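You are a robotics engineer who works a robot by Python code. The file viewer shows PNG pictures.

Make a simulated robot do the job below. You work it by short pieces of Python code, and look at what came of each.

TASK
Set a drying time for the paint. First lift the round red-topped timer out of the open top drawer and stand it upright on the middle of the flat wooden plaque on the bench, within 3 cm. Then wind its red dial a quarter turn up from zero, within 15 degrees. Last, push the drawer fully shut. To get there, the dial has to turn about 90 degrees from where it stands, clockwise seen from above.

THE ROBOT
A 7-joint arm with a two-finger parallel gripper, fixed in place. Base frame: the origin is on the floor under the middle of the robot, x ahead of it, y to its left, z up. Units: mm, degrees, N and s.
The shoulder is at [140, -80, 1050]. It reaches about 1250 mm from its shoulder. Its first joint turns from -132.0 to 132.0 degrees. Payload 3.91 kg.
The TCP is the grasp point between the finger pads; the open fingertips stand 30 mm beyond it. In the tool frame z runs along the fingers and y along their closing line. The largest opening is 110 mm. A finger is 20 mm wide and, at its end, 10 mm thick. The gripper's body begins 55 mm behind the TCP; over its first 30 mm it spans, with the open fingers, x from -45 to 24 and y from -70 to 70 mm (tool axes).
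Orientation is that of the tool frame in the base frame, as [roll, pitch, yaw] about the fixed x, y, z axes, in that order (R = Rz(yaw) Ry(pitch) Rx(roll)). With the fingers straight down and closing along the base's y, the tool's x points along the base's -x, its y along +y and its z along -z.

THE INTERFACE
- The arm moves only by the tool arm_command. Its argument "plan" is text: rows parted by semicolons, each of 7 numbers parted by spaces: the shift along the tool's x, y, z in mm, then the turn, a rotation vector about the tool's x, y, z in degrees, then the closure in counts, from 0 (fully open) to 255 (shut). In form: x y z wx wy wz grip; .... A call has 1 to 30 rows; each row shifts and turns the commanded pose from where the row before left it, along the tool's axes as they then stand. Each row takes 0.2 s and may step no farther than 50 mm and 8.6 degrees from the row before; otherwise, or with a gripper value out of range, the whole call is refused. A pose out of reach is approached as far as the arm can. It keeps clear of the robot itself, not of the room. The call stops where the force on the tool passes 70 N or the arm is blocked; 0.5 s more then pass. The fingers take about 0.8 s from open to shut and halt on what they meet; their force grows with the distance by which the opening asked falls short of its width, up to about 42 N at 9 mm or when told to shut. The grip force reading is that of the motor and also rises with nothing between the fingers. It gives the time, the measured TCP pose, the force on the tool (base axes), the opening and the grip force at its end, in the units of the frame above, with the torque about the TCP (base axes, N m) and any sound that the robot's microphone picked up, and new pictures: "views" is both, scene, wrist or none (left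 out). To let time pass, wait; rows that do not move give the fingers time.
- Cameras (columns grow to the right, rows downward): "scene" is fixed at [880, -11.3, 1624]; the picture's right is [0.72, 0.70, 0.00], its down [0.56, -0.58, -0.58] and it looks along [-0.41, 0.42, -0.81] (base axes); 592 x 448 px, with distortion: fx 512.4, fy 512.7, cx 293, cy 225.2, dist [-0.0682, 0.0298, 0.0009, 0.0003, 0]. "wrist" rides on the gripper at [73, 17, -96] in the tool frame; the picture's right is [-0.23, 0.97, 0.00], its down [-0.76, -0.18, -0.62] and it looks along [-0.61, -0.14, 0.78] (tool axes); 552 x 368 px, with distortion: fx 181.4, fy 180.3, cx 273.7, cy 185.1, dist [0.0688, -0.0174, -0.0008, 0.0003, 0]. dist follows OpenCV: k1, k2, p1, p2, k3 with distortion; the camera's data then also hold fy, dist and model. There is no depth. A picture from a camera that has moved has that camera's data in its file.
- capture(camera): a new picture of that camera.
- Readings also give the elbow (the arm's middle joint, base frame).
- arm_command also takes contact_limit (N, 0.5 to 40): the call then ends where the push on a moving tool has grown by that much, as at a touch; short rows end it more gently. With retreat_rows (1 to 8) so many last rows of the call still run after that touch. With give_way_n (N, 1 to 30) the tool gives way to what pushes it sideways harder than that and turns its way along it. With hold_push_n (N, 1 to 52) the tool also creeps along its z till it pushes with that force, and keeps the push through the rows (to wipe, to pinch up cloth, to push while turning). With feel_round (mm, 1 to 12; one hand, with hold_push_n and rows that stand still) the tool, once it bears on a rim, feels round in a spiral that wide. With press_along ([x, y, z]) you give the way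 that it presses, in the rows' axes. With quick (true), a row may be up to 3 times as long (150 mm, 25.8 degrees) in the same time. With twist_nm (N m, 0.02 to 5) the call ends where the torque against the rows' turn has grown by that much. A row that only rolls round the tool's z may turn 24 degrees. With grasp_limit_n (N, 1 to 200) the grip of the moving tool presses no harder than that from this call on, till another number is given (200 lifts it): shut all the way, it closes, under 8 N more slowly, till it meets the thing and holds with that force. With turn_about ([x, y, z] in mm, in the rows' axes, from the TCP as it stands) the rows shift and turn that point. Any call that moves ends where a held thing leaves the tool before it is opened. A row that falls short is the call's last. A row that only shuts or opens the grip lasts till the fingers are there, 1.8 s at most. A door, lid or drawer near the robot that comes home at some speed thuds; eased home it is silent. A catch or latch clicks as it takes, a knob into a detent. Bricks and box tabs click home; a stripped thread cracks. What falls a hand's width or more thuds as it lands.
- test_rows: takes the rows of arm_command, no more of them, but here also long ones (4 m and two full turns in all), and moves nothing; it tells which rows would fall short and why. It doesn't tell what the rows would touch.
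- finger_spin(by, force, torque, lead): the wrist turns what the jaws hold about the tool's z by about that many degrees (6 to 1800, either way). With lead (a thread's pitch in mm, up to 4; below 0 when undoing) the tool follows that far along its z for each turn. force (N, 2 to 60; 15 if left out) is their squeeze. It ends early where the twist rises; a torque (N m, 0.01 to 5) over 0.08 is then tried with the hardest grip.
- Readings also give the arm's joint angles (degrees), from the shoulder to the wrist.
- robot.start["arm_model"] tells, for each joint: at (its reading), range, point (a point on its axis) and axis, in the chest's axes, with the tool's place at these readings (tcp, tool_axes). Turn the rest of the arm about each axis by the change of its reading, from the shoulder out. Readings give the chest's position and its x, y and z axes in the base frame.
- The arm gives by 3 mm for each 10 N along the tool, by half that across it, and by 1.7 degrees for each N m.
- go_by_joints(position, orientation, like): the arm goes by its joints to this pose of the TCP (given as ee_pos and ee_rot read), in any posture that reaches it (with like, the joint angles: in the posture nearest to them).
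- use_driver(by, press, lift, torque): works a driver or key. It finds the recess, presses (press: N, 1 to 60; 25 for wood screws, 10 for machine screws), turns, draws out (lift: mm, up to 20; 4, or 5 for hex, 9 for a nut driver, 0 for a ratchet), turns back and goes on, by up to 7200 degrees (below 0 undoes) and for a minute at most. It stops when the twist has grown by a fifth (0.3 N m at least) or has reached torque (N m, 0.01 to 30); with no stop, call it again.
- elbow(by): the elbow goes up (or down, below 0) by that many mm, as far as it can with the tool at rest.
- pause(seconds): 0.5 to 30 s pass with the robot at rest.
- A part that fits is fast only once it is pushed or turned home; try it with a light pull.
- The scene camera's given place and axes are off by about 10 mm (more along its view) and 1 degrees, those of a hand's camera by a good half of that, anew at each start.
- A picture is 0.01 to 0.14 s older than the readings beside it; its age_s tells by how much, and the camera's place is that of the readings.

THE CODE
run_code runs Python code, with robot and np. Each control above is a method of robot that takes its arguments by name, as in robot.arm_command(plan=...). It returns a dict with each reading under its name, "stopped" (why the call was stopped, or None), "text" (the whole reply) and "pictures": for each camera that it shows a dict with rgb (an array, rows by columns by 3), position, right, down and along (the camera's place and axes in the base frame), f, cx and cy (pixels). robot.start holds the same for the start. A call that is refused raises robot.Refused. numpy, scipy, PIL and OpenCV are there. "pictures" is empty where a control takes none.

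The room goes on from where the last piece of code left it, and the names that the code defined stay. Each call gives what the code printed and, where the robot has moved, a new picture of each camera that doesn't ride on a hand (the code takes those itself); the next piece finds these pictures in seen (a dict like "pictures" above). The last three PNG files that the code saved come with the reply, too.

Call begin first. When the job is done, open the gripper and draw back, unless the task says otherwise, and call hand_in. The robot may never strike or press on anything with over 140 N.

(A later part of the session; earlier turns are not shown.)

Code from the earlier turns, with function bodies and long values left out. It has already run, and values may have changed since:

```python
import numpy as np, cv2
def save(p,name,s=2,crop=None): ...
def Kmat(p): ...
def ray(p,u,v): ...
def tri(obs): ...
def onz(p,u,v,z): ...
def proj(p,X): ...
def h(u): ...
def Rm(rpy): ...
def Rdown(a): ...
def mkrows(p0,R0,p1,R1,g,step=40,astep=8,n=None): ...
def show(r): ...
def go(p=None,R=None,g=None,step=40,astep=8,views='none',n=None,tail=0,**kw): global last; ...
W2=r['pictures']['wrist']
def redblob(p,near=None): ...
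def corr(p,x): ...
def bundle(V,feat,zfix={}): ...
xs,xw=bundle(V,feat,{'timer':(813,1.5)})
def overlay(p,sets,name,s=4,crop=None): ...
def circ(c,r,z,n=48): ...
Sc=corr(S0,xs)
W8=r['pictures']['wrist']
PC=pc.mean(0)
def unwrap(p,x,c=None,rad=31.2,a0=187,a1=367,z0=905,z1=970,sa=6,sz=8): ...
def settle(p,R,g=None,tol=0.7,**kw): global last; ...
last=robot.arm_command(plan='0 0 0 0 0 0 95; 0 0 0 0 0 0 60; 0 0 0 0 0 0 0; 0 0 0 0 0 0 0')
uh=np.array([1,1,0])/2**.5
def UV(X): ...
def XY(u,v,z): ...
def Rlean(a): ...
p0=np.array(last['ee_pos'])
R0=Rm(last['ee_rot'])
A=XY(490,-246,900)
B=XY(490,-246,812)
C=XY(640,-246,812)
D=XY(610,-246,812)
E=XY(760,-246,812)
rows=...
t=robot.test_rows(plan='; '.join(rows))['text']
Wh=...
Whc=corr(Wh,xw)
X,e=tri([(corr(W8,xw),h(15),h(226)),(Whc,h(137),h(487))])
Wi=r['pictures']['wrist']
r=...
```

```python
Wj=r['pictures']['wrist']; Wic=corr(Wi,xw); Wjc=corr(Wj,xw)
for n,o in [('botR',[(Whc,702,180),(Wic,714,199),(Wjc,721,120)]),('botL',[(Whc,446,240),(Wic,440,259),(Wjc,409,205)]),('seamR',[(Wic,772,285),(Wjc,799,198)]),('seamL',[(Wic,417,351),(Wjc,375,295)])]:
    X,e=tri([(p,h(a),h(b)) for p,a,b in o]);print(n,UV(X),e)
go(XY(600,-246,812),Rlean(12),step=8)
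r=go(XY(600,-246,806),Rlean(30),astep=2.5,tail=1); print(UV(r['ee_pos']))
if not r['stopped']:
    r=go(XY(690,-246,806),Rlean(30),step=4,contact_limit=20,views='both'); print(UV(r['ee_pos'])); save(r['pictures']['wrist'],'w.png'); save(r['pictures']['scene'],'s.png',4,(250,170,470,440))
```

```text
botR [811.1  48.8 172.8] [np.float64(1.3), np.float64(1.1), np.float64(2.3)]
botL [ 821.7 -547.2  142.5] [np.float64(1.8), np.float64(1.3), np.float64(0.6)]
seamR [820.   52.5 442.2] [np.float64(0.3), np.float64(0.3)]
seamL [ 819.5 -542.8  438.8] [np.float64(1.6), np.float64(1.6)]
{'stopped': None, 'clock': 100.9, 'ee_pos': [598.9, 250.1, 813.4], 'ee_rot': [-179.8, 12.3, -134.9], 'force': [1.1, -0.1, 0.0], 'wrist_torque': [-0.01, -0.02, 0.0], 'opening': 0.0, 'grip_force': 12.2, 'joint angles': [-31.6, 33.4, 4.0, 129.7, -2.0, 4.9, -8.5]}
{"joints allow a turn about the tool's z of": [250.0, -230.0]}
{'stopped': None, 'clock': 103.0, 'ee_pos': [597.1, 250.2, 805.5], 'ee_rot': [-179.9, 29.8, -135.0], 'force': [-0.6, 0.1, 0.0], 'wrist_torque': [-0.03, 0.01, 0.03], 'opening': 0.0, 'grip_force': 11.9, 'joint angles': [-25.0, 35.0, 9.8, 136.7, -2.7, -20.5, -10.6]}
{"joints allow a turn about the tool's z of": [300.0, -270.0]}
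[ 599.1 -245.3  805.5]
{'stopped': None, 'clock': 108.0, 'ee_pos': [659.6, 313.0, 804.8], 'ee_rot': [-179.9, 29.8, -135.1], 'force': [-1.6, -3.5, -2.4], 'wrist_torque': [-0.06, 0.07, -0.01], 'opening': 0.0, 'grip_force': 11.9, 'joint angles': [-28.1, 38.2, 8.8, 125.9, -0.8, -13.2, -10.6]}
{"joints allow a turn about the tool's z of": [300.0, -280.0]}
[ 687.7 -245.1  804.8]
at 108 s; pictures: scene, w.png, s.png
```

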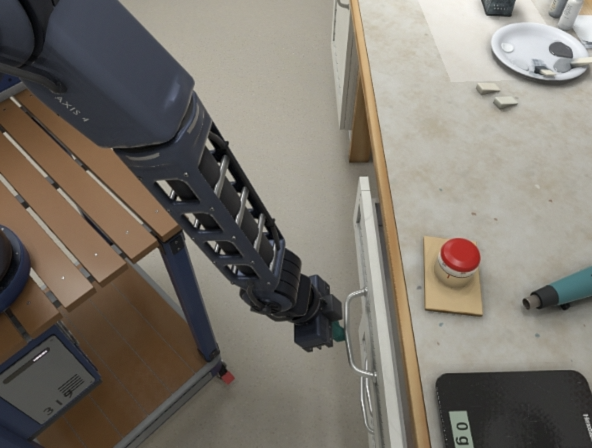

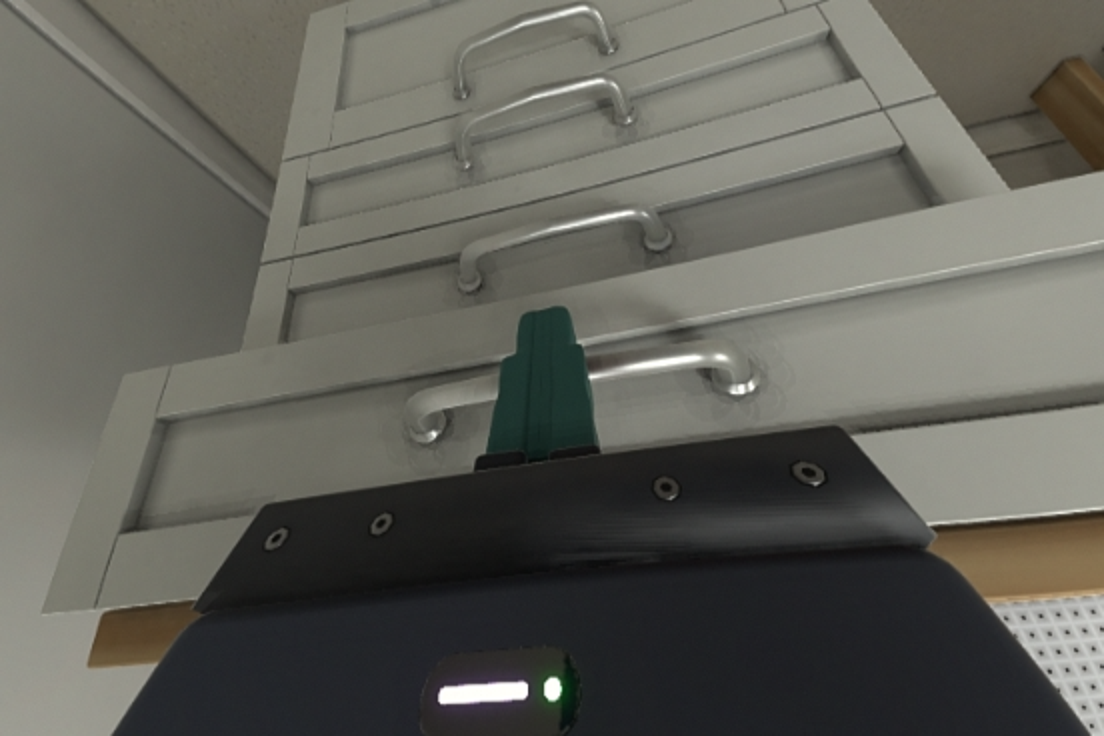

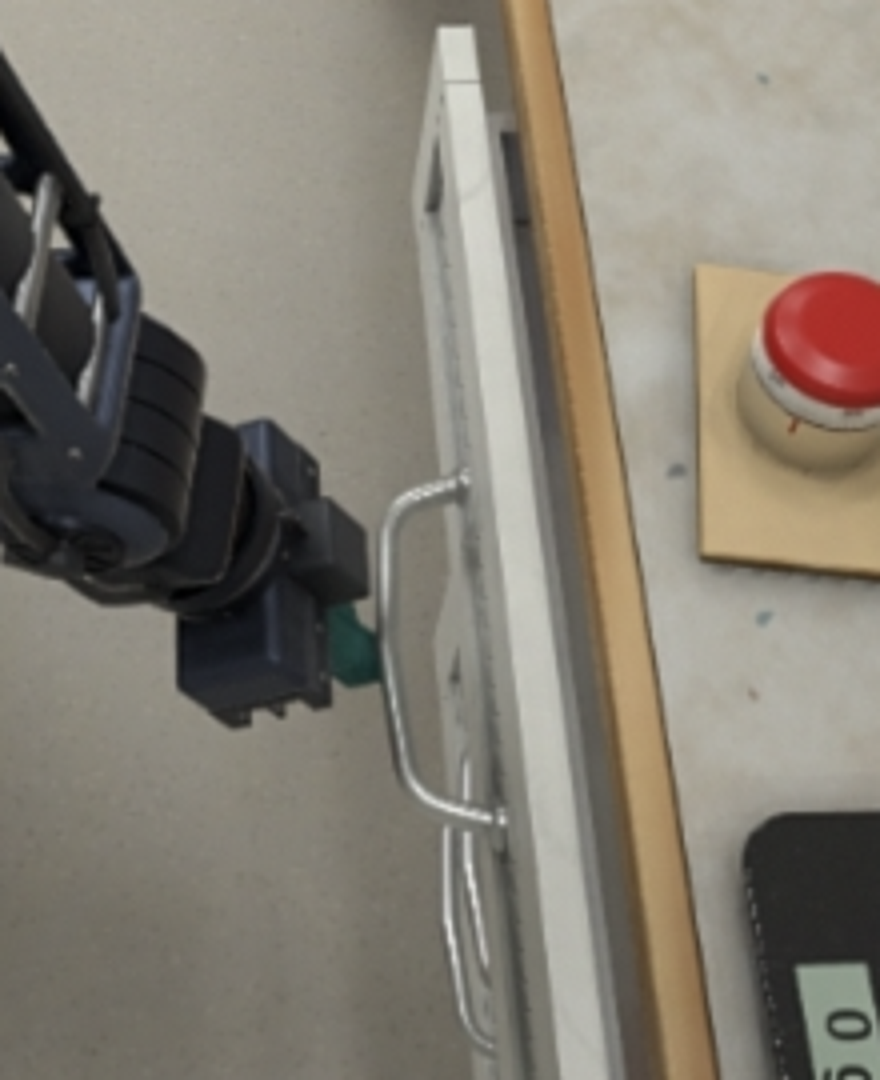

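```python
r=go(XY(740,-246,805),Rlean(30),step=4,contact_limit=15); print(UV(r['ee_pos']))
if not r['stopped']:
    r=go(XY(775,-246,805),Rlean(30),step=1.5,contact_limit=12,views='both'); print(UV(r['ee_pos'])); print(r['text']); save(r['pictures']['wrist'],'w.png'); save(r['pictures']['scene'],'s.png',4,(250,170,470,440))
```

```text
{'stopped': None, 'clock': 111.3, 'ee_pos': [697.6, 350.1, 805.3], 'ee_rot': [179.9, 30.1, -134.9], 'force': [-0.6, -0.8, -1.3], 'wrist_torque': [-0.04, 0.03, 0.04], 'opening': 0.0, 'grip_force': 12.0, 'joint angles': [-29.5, 40.6, 8.3, 119.0, -0.2, -9.0, -10.5]}
{"joints allow a turn about the tool's z of": [300.0, -280.0]}
[ 740.8 -245.7  805.3]
{'stopped': "stopped in row 14: the force on the tool changed by as much as was asked; the commanded pose now lies on the row's line, as far along as the tool got", 'clock': 114.7, 'ee_pos': [709.3, 359.5, 805.1], 'ee_rot': [-179.9, 30.1, -135.0], 'force': [-1.4, -0.3, 0.7], 'wrist_torque': [0.04, -0.02, 0.01], 'opening': 0.0, 'grip_force': 12.3, 'joint angles': [-29.8, 41.4, 8.0, 116.9, -0.1, -7.8, -10.5]}
{"joints allow a turn about the tool's z of": [310.0, -290.0], 'heard': 'click', 'stopped in row 14': "the force on the tool changed by as much as was asked; the commanded pose now lies on the row's line, as far along as the tool got"}
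[ 755.8 -247.3  805.1]
clock: 114.7
ee_pos: [709.3, 359.5, 805.1]
ee_rot: [-179.9, 30.1, -135.0]
force: [-1.4, -0.3, 0.7]
wrist_torque: [0.04, -0.02, 0.01]
opening: 0.0
grip_force: 12.3
joint angles: [-29.8, 41.4, 8.0, 116.9, -0.1, -7.8, -10.5]
elbow: [475.5, 120.3, 1424.0]
joints allow a turn about the tool's z of: [310.0, -290.0]
chest position: [140.4, 0.2, 1049.4]
chest axes: [[1.0, 0.0, -0.0001], [0.0, 1.0, 0.0], [0.0001, 0.0, 1.0]]
heard: click
stopped in row 14: the force on the tool changed by as much as was asked; the commanded pose now lies on the row's line, as far along as the tool got
at 115 s; pictures: scene, w.png, s.png
```

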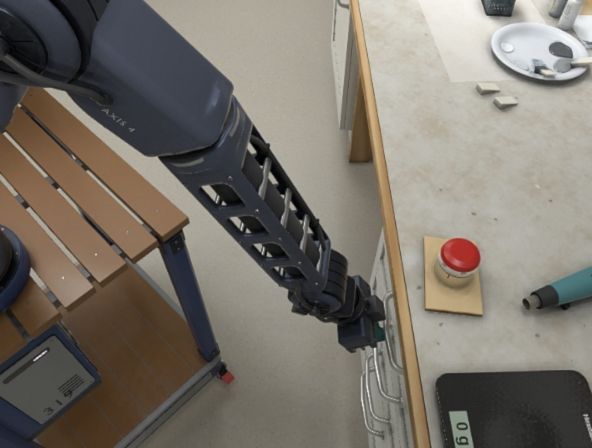

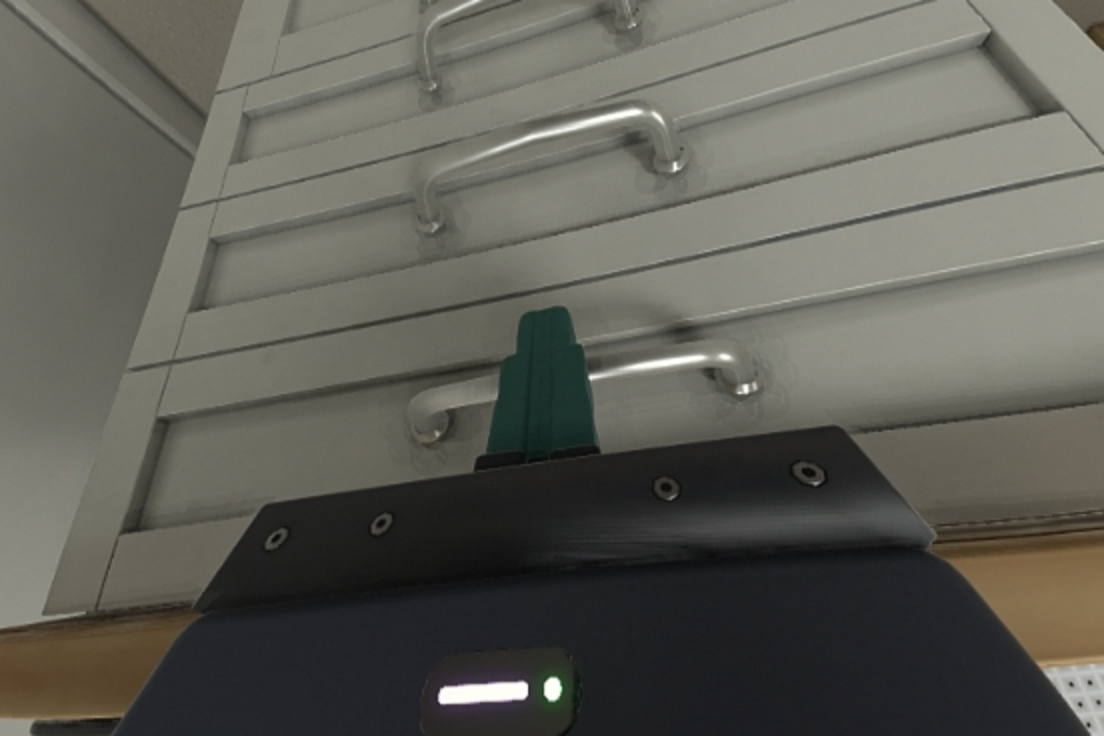

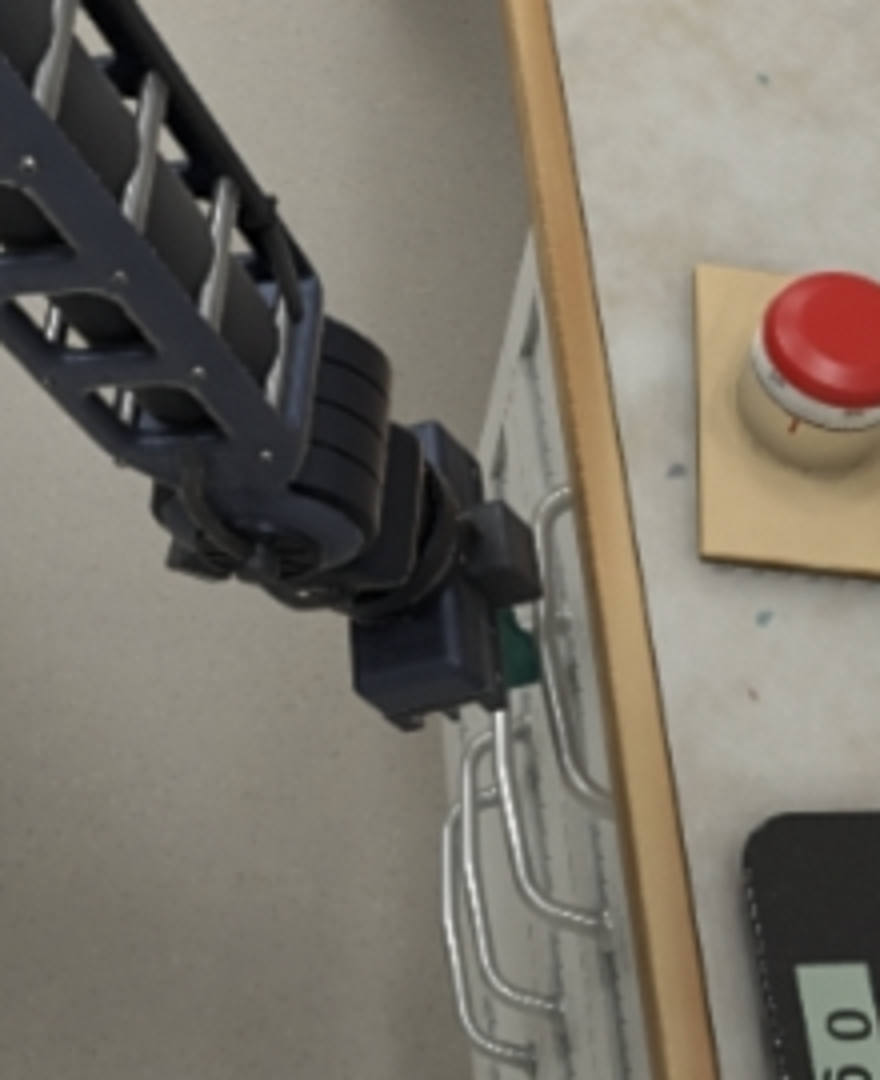

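```python
for i in range(2):
    r=go(np.array(last['ee_pos'])+uh*2,Rm(last['ee_rot']),tail=3); print(UV(r['ee_pos']))
    if np.array(r['mean force'])@uh<-14: break
r=go(XY(640,-246,812),Rlean(30),step=10,tail=2,views='both'); save(r['pictures']['wrist'],'w.png'); save(r['pictures']['scene'],'s.png',4,(250,170,470,440))
```

```text
{'stopped': None, 'clock': 115.5, 'ee_pos': [709.2, 359.7, 805.2], 'ee_rot': [-179.9, 29.8, -135.1], 'force': [-2.8, -5.4, -0.5], 'wrist_torque': [-0.07, 0.03, -0.07], 'opening': 0.0, 'grip_force': 11.8, 'joint angles': [-30.0, 41.4, 7.8, 116.8, 0.0, -7.5, -10.4]}
{'mean force': [-2.59, -4.87, -1.08], "joints allow a turn about the tool's z of": [310.0, -290.0]}
[ 755.8 -247.1  805.2]
{'stopped': None, 'clock': 116.4, 'ee_pos': [709.2, 359.7, 805.3], 'ee_rot': [-180.0, 29.8, -135.2], 'force': [-7.3, -9.7, -1.3], 'wrist_torque': [-0.13, 0.08, -0.04], 'opening': 0.0, 'grip_force': 12.0, 'joint angles': [-30.1, 41.4, 7.8, 116.7, 0.0, -7.2, -10.4]}
{'mean force': [-6.93, -9.32, -1.03], "joints allow a turn about the tool's z of": [310.0, -290.0]}
[ 755.8 -247.1  805.3]
{'stopped': None, 'clock': 119.3, 'ee_pos': [631.0, 283.8, 811.6], 'ee_rot': [-180.0, 30.4, -135.0], 'force': [0.4, -0.7, 0.0], 'wrist_torque': [-0.02, 0.03, 0.0], 'opening': 0.0, 'grip_force': 12.6, 'joint angles': [-26.0, 35.8, 9.8, 131.2, -2.1, -16.3, -10.4]}
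{'mean force': [-0.51, -0.56, 0.32], "joints allow a turn about the tool's z of": [300.0, -280.0]}
at 119 s; pictures: scene, w.png, s.png
```

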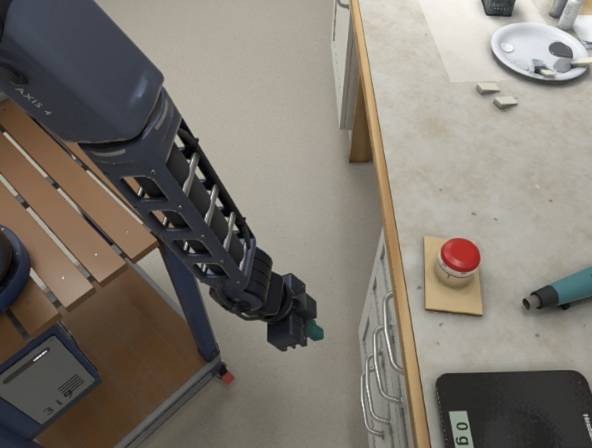

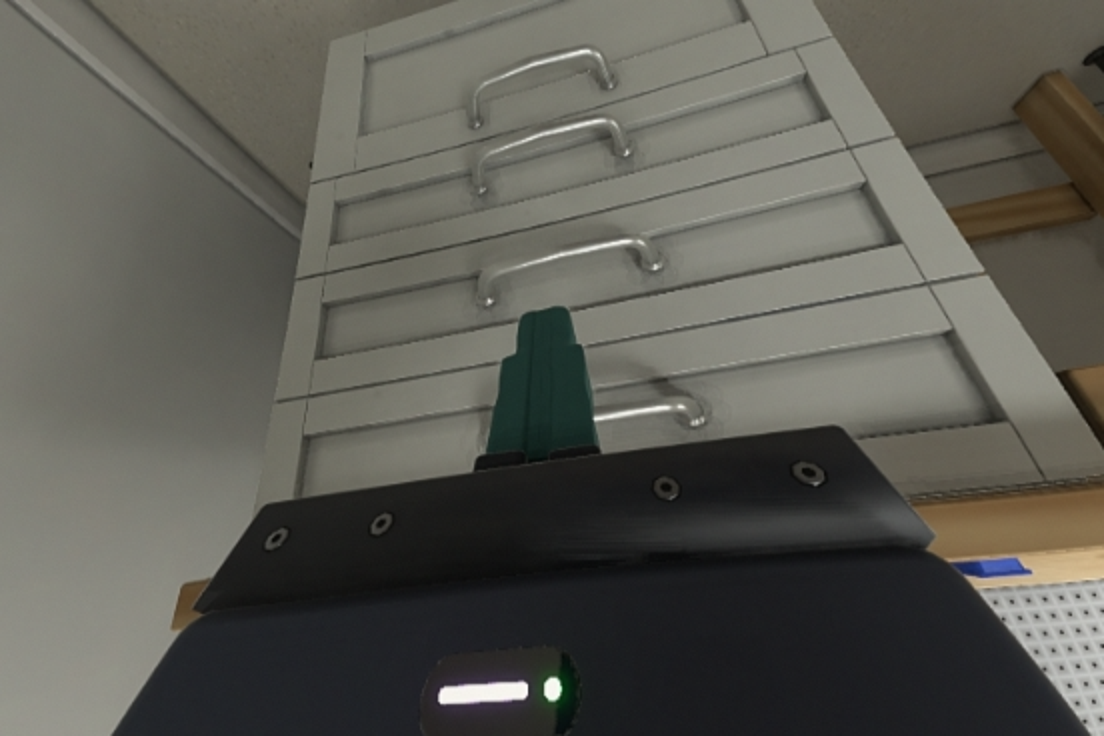

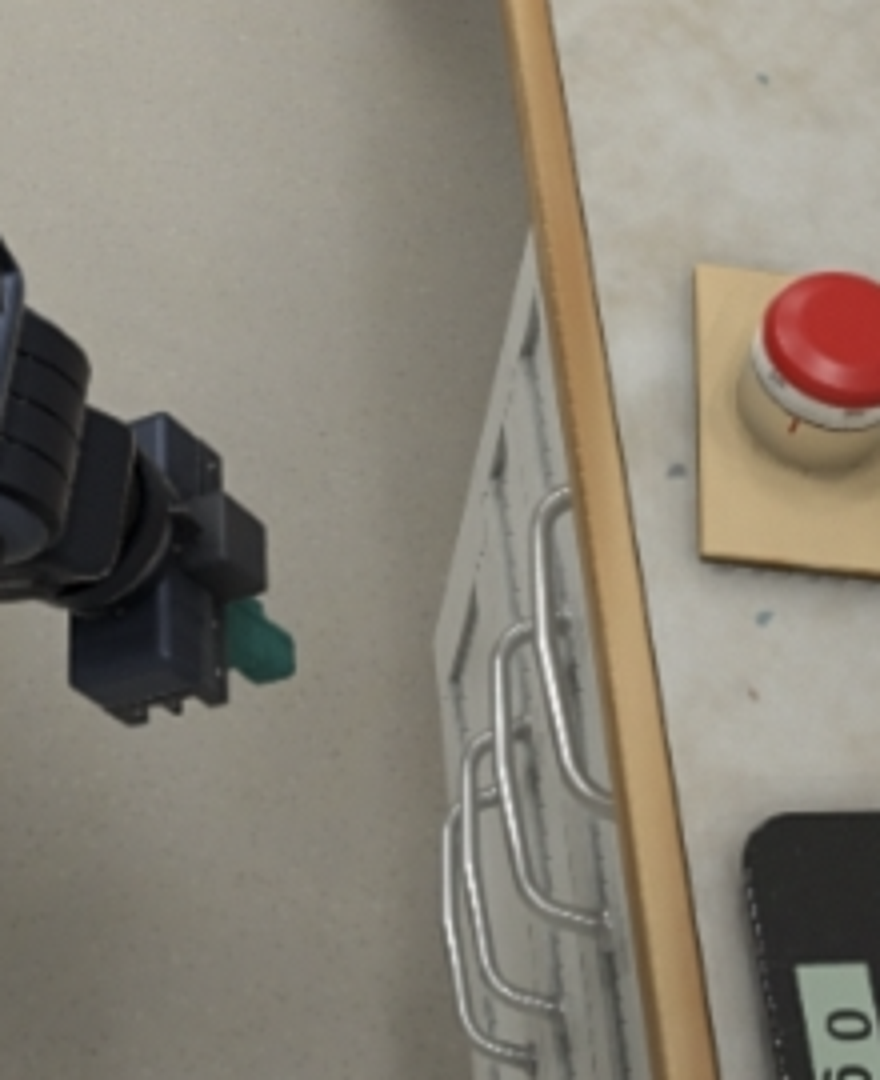

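```python
go(XY(640,-246,1060),Rdown(45),step=25,astep=3,g=0,grasp_limit_n=200)
go([765,430,1060],Rdown(112),step=25)
r=go([765,432,1012],Rdown(112),step=12,tail=2,views='wrist'); Wf=r['pictures']['wrist']
m,st,c=redblob(Wf); save(Wf,'w2.png',8,(int(c[0])-55,int(c[1])-65,int(c[0])+55,int(c[1])+45))
unwrap(Wf,xw,c=np.array([758.3,483.5])).save('u1.png')
go([765,432,1100],Rdown(112),step=25)
r=go([540,330,1120],Rdown(45),step=30,tail=2,views='scene'); Sf=r['pictures']['scene']
a=Sf['rgb'].copy(); print('timer from plaque middle',onz(Sc,*redblob(Sf)[2],962)[:2]-PC[:2])
save(Sf,'s.png',2)
```

```text
{'stopped': None, 'clock': 122.1, 'ee_pos': [622.8, 277.1, 1060.2], 'ee_rot': [179.8, 0.4, -134.9], 'force': [0.6, -0.5, -0.2], 'wrist_torque': [0.01, 0.0, 0.02], 'opening': 109.9, 'grip_force': 0.1, 'joint angles': [-30.3, 16.2, 7.2, 114.7, -2.3, 48.9, -6.5]}
{"joints allow a turn about the tool's z of": [240.0, -220.0]}
{'stopped': None, 'clock': 124.3, 'ee_pos': [764.7, 428.3, 1060.0], 'ee_rot': [179.6, -0.1, -67.7], 'force': [0.1, 0.1, 0.8], 'wrist_torque': [0.0, 0.0, -0.02], 'opening': 109.9, 'grip_force': 0.1, 'joint angles': [-25.7, 36.6, 20.5, 83.6, -13.6, 62.6, -63.4]}
{"joints allow a turn about the tool's z of": [280.0, -140.0]}
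{'stopped': None, 'clock': 125.8, 'ee_pos': [767.0, 434.5, 1011.7], 'ee_rot': [-179.9, 0.1, -68.0], 'force': [0.5, -0.2, 0.0], 'wrist_torque': [0.03, -0.01, -0.01], 'opening': 109.9, 'grip_force': 0.1, 'joint angles': [-26.3, 39.3, 19.9, 84.9, -14.7, 58.3, -62.3]}
{'mean force': [0.02, 0.37, -0.64], "joints allow a turn about the tool's z of": [280.0, -140.0]}
{'stopped': None, 'clock': 127.1, 'ee_pos': [764.4, 431.4, 1099.7], 'ee_rot': [-179.9, 0.1, -68.0], 'force': [-0.3, -0.6, 0.1], 'wrist_torque': [0.01, 0.0, 0.0], 'opening': 109.9, 'grip_force': 0.1, 'joint angles': [-26.6, 34.7, 19.6, 81.6, -12.1, 65.6, -64.1]}
{"joints allow a turn about the tool's z of": [280.0, -140.0]}
{'stopped': None, 'clock': 129.3, 'ee_pos': [538.9, 329.1, 1121.3], 'ee_rot': [-179.6, 0.0, -135.3], 'force': [0.5, -0.3, 0.3], 'wrist_torque': [0.03, -0.02, -0.02], 'opening': 109.9, 'grip_force': 0.1, 'joint angles': [-36.2, 10.0, 10.6, 115.0, -2.7, 55.2, 3.6]}
{'mean force': [-1.02, -0.35, -0.49], "joints allow a turn about the tool's z of": [170.0, -180.0]}
timer from plaque middle [-0.725  2.625]
at 129 s; pictures: scene, w2.png, u1.png, s.png
```

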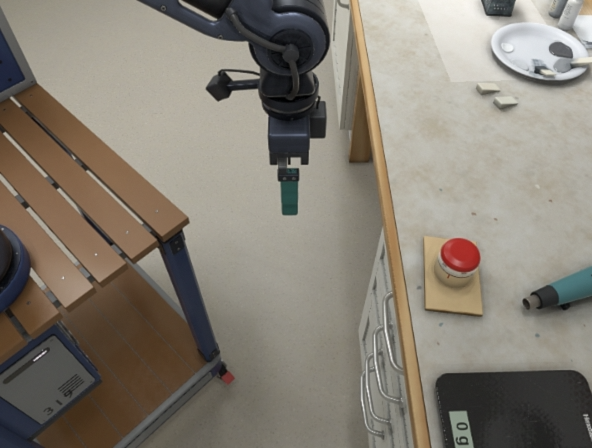

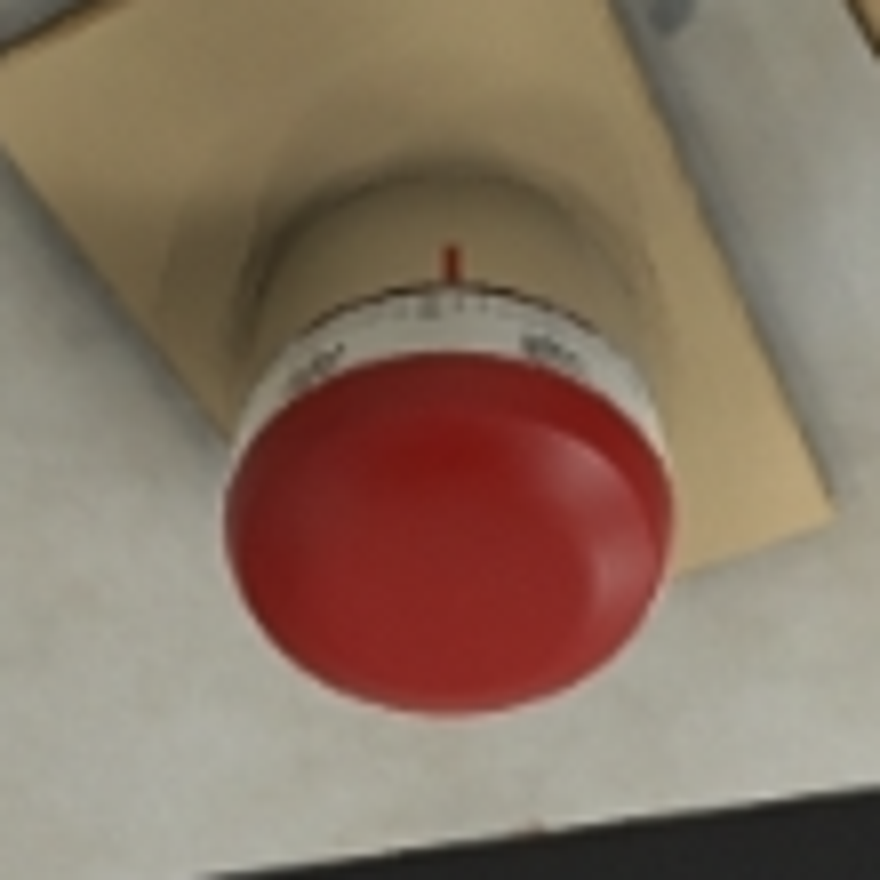

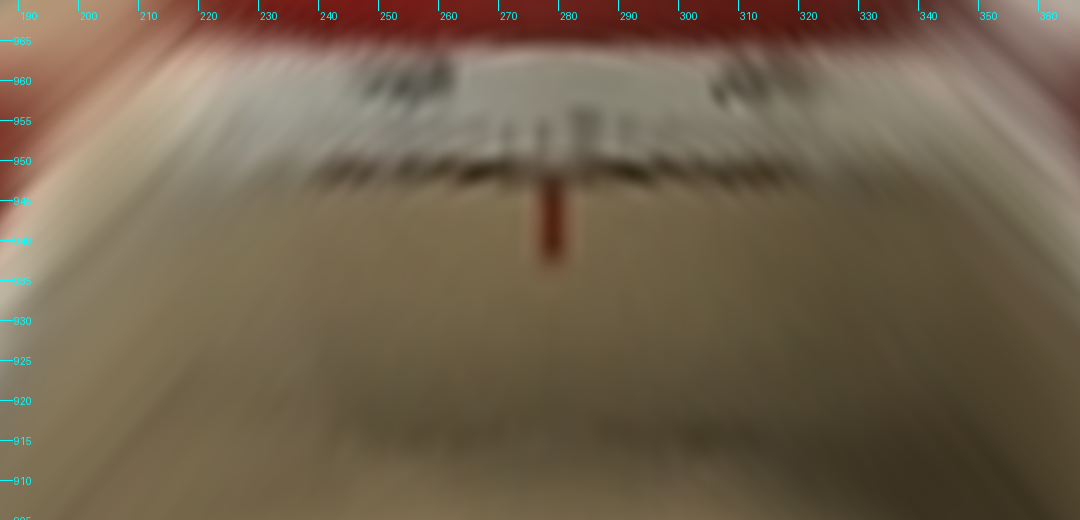

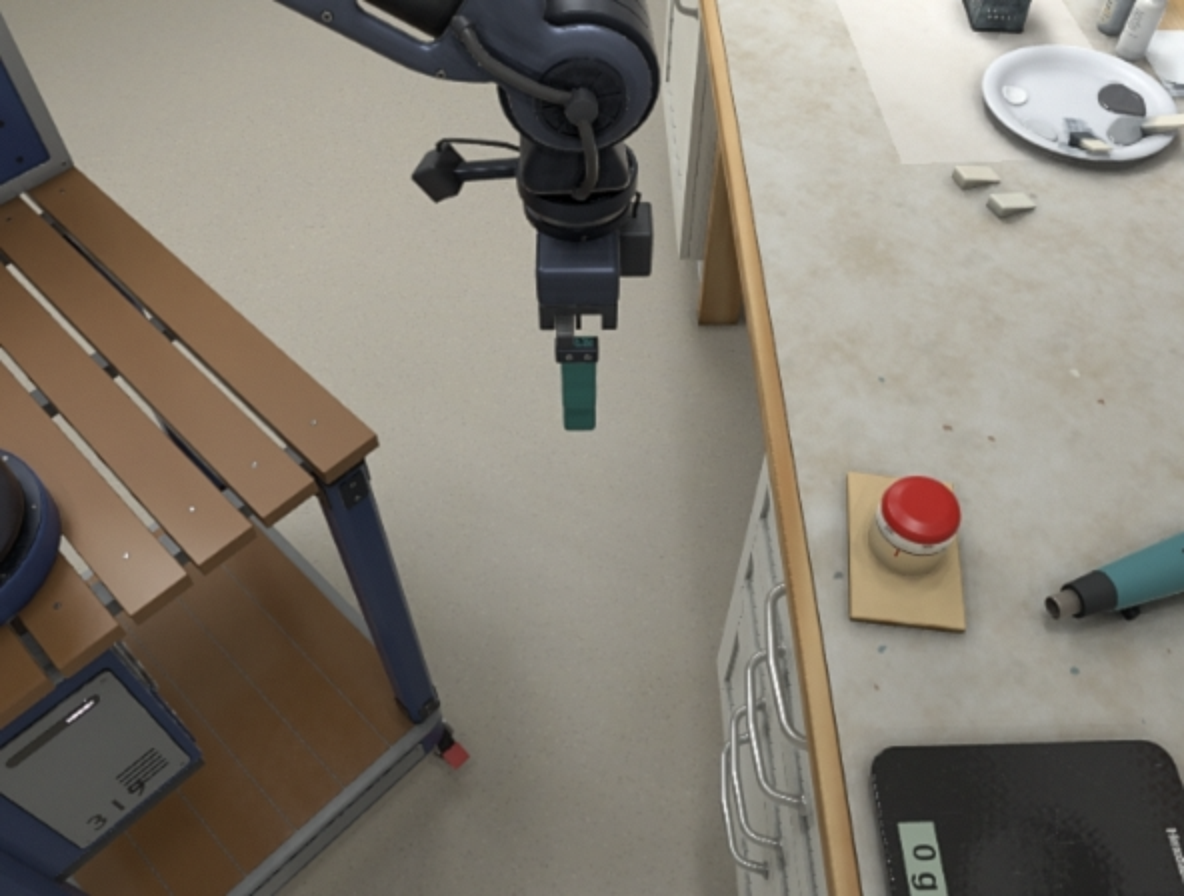

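Request:
hand_in()

```text
Handed in.
```

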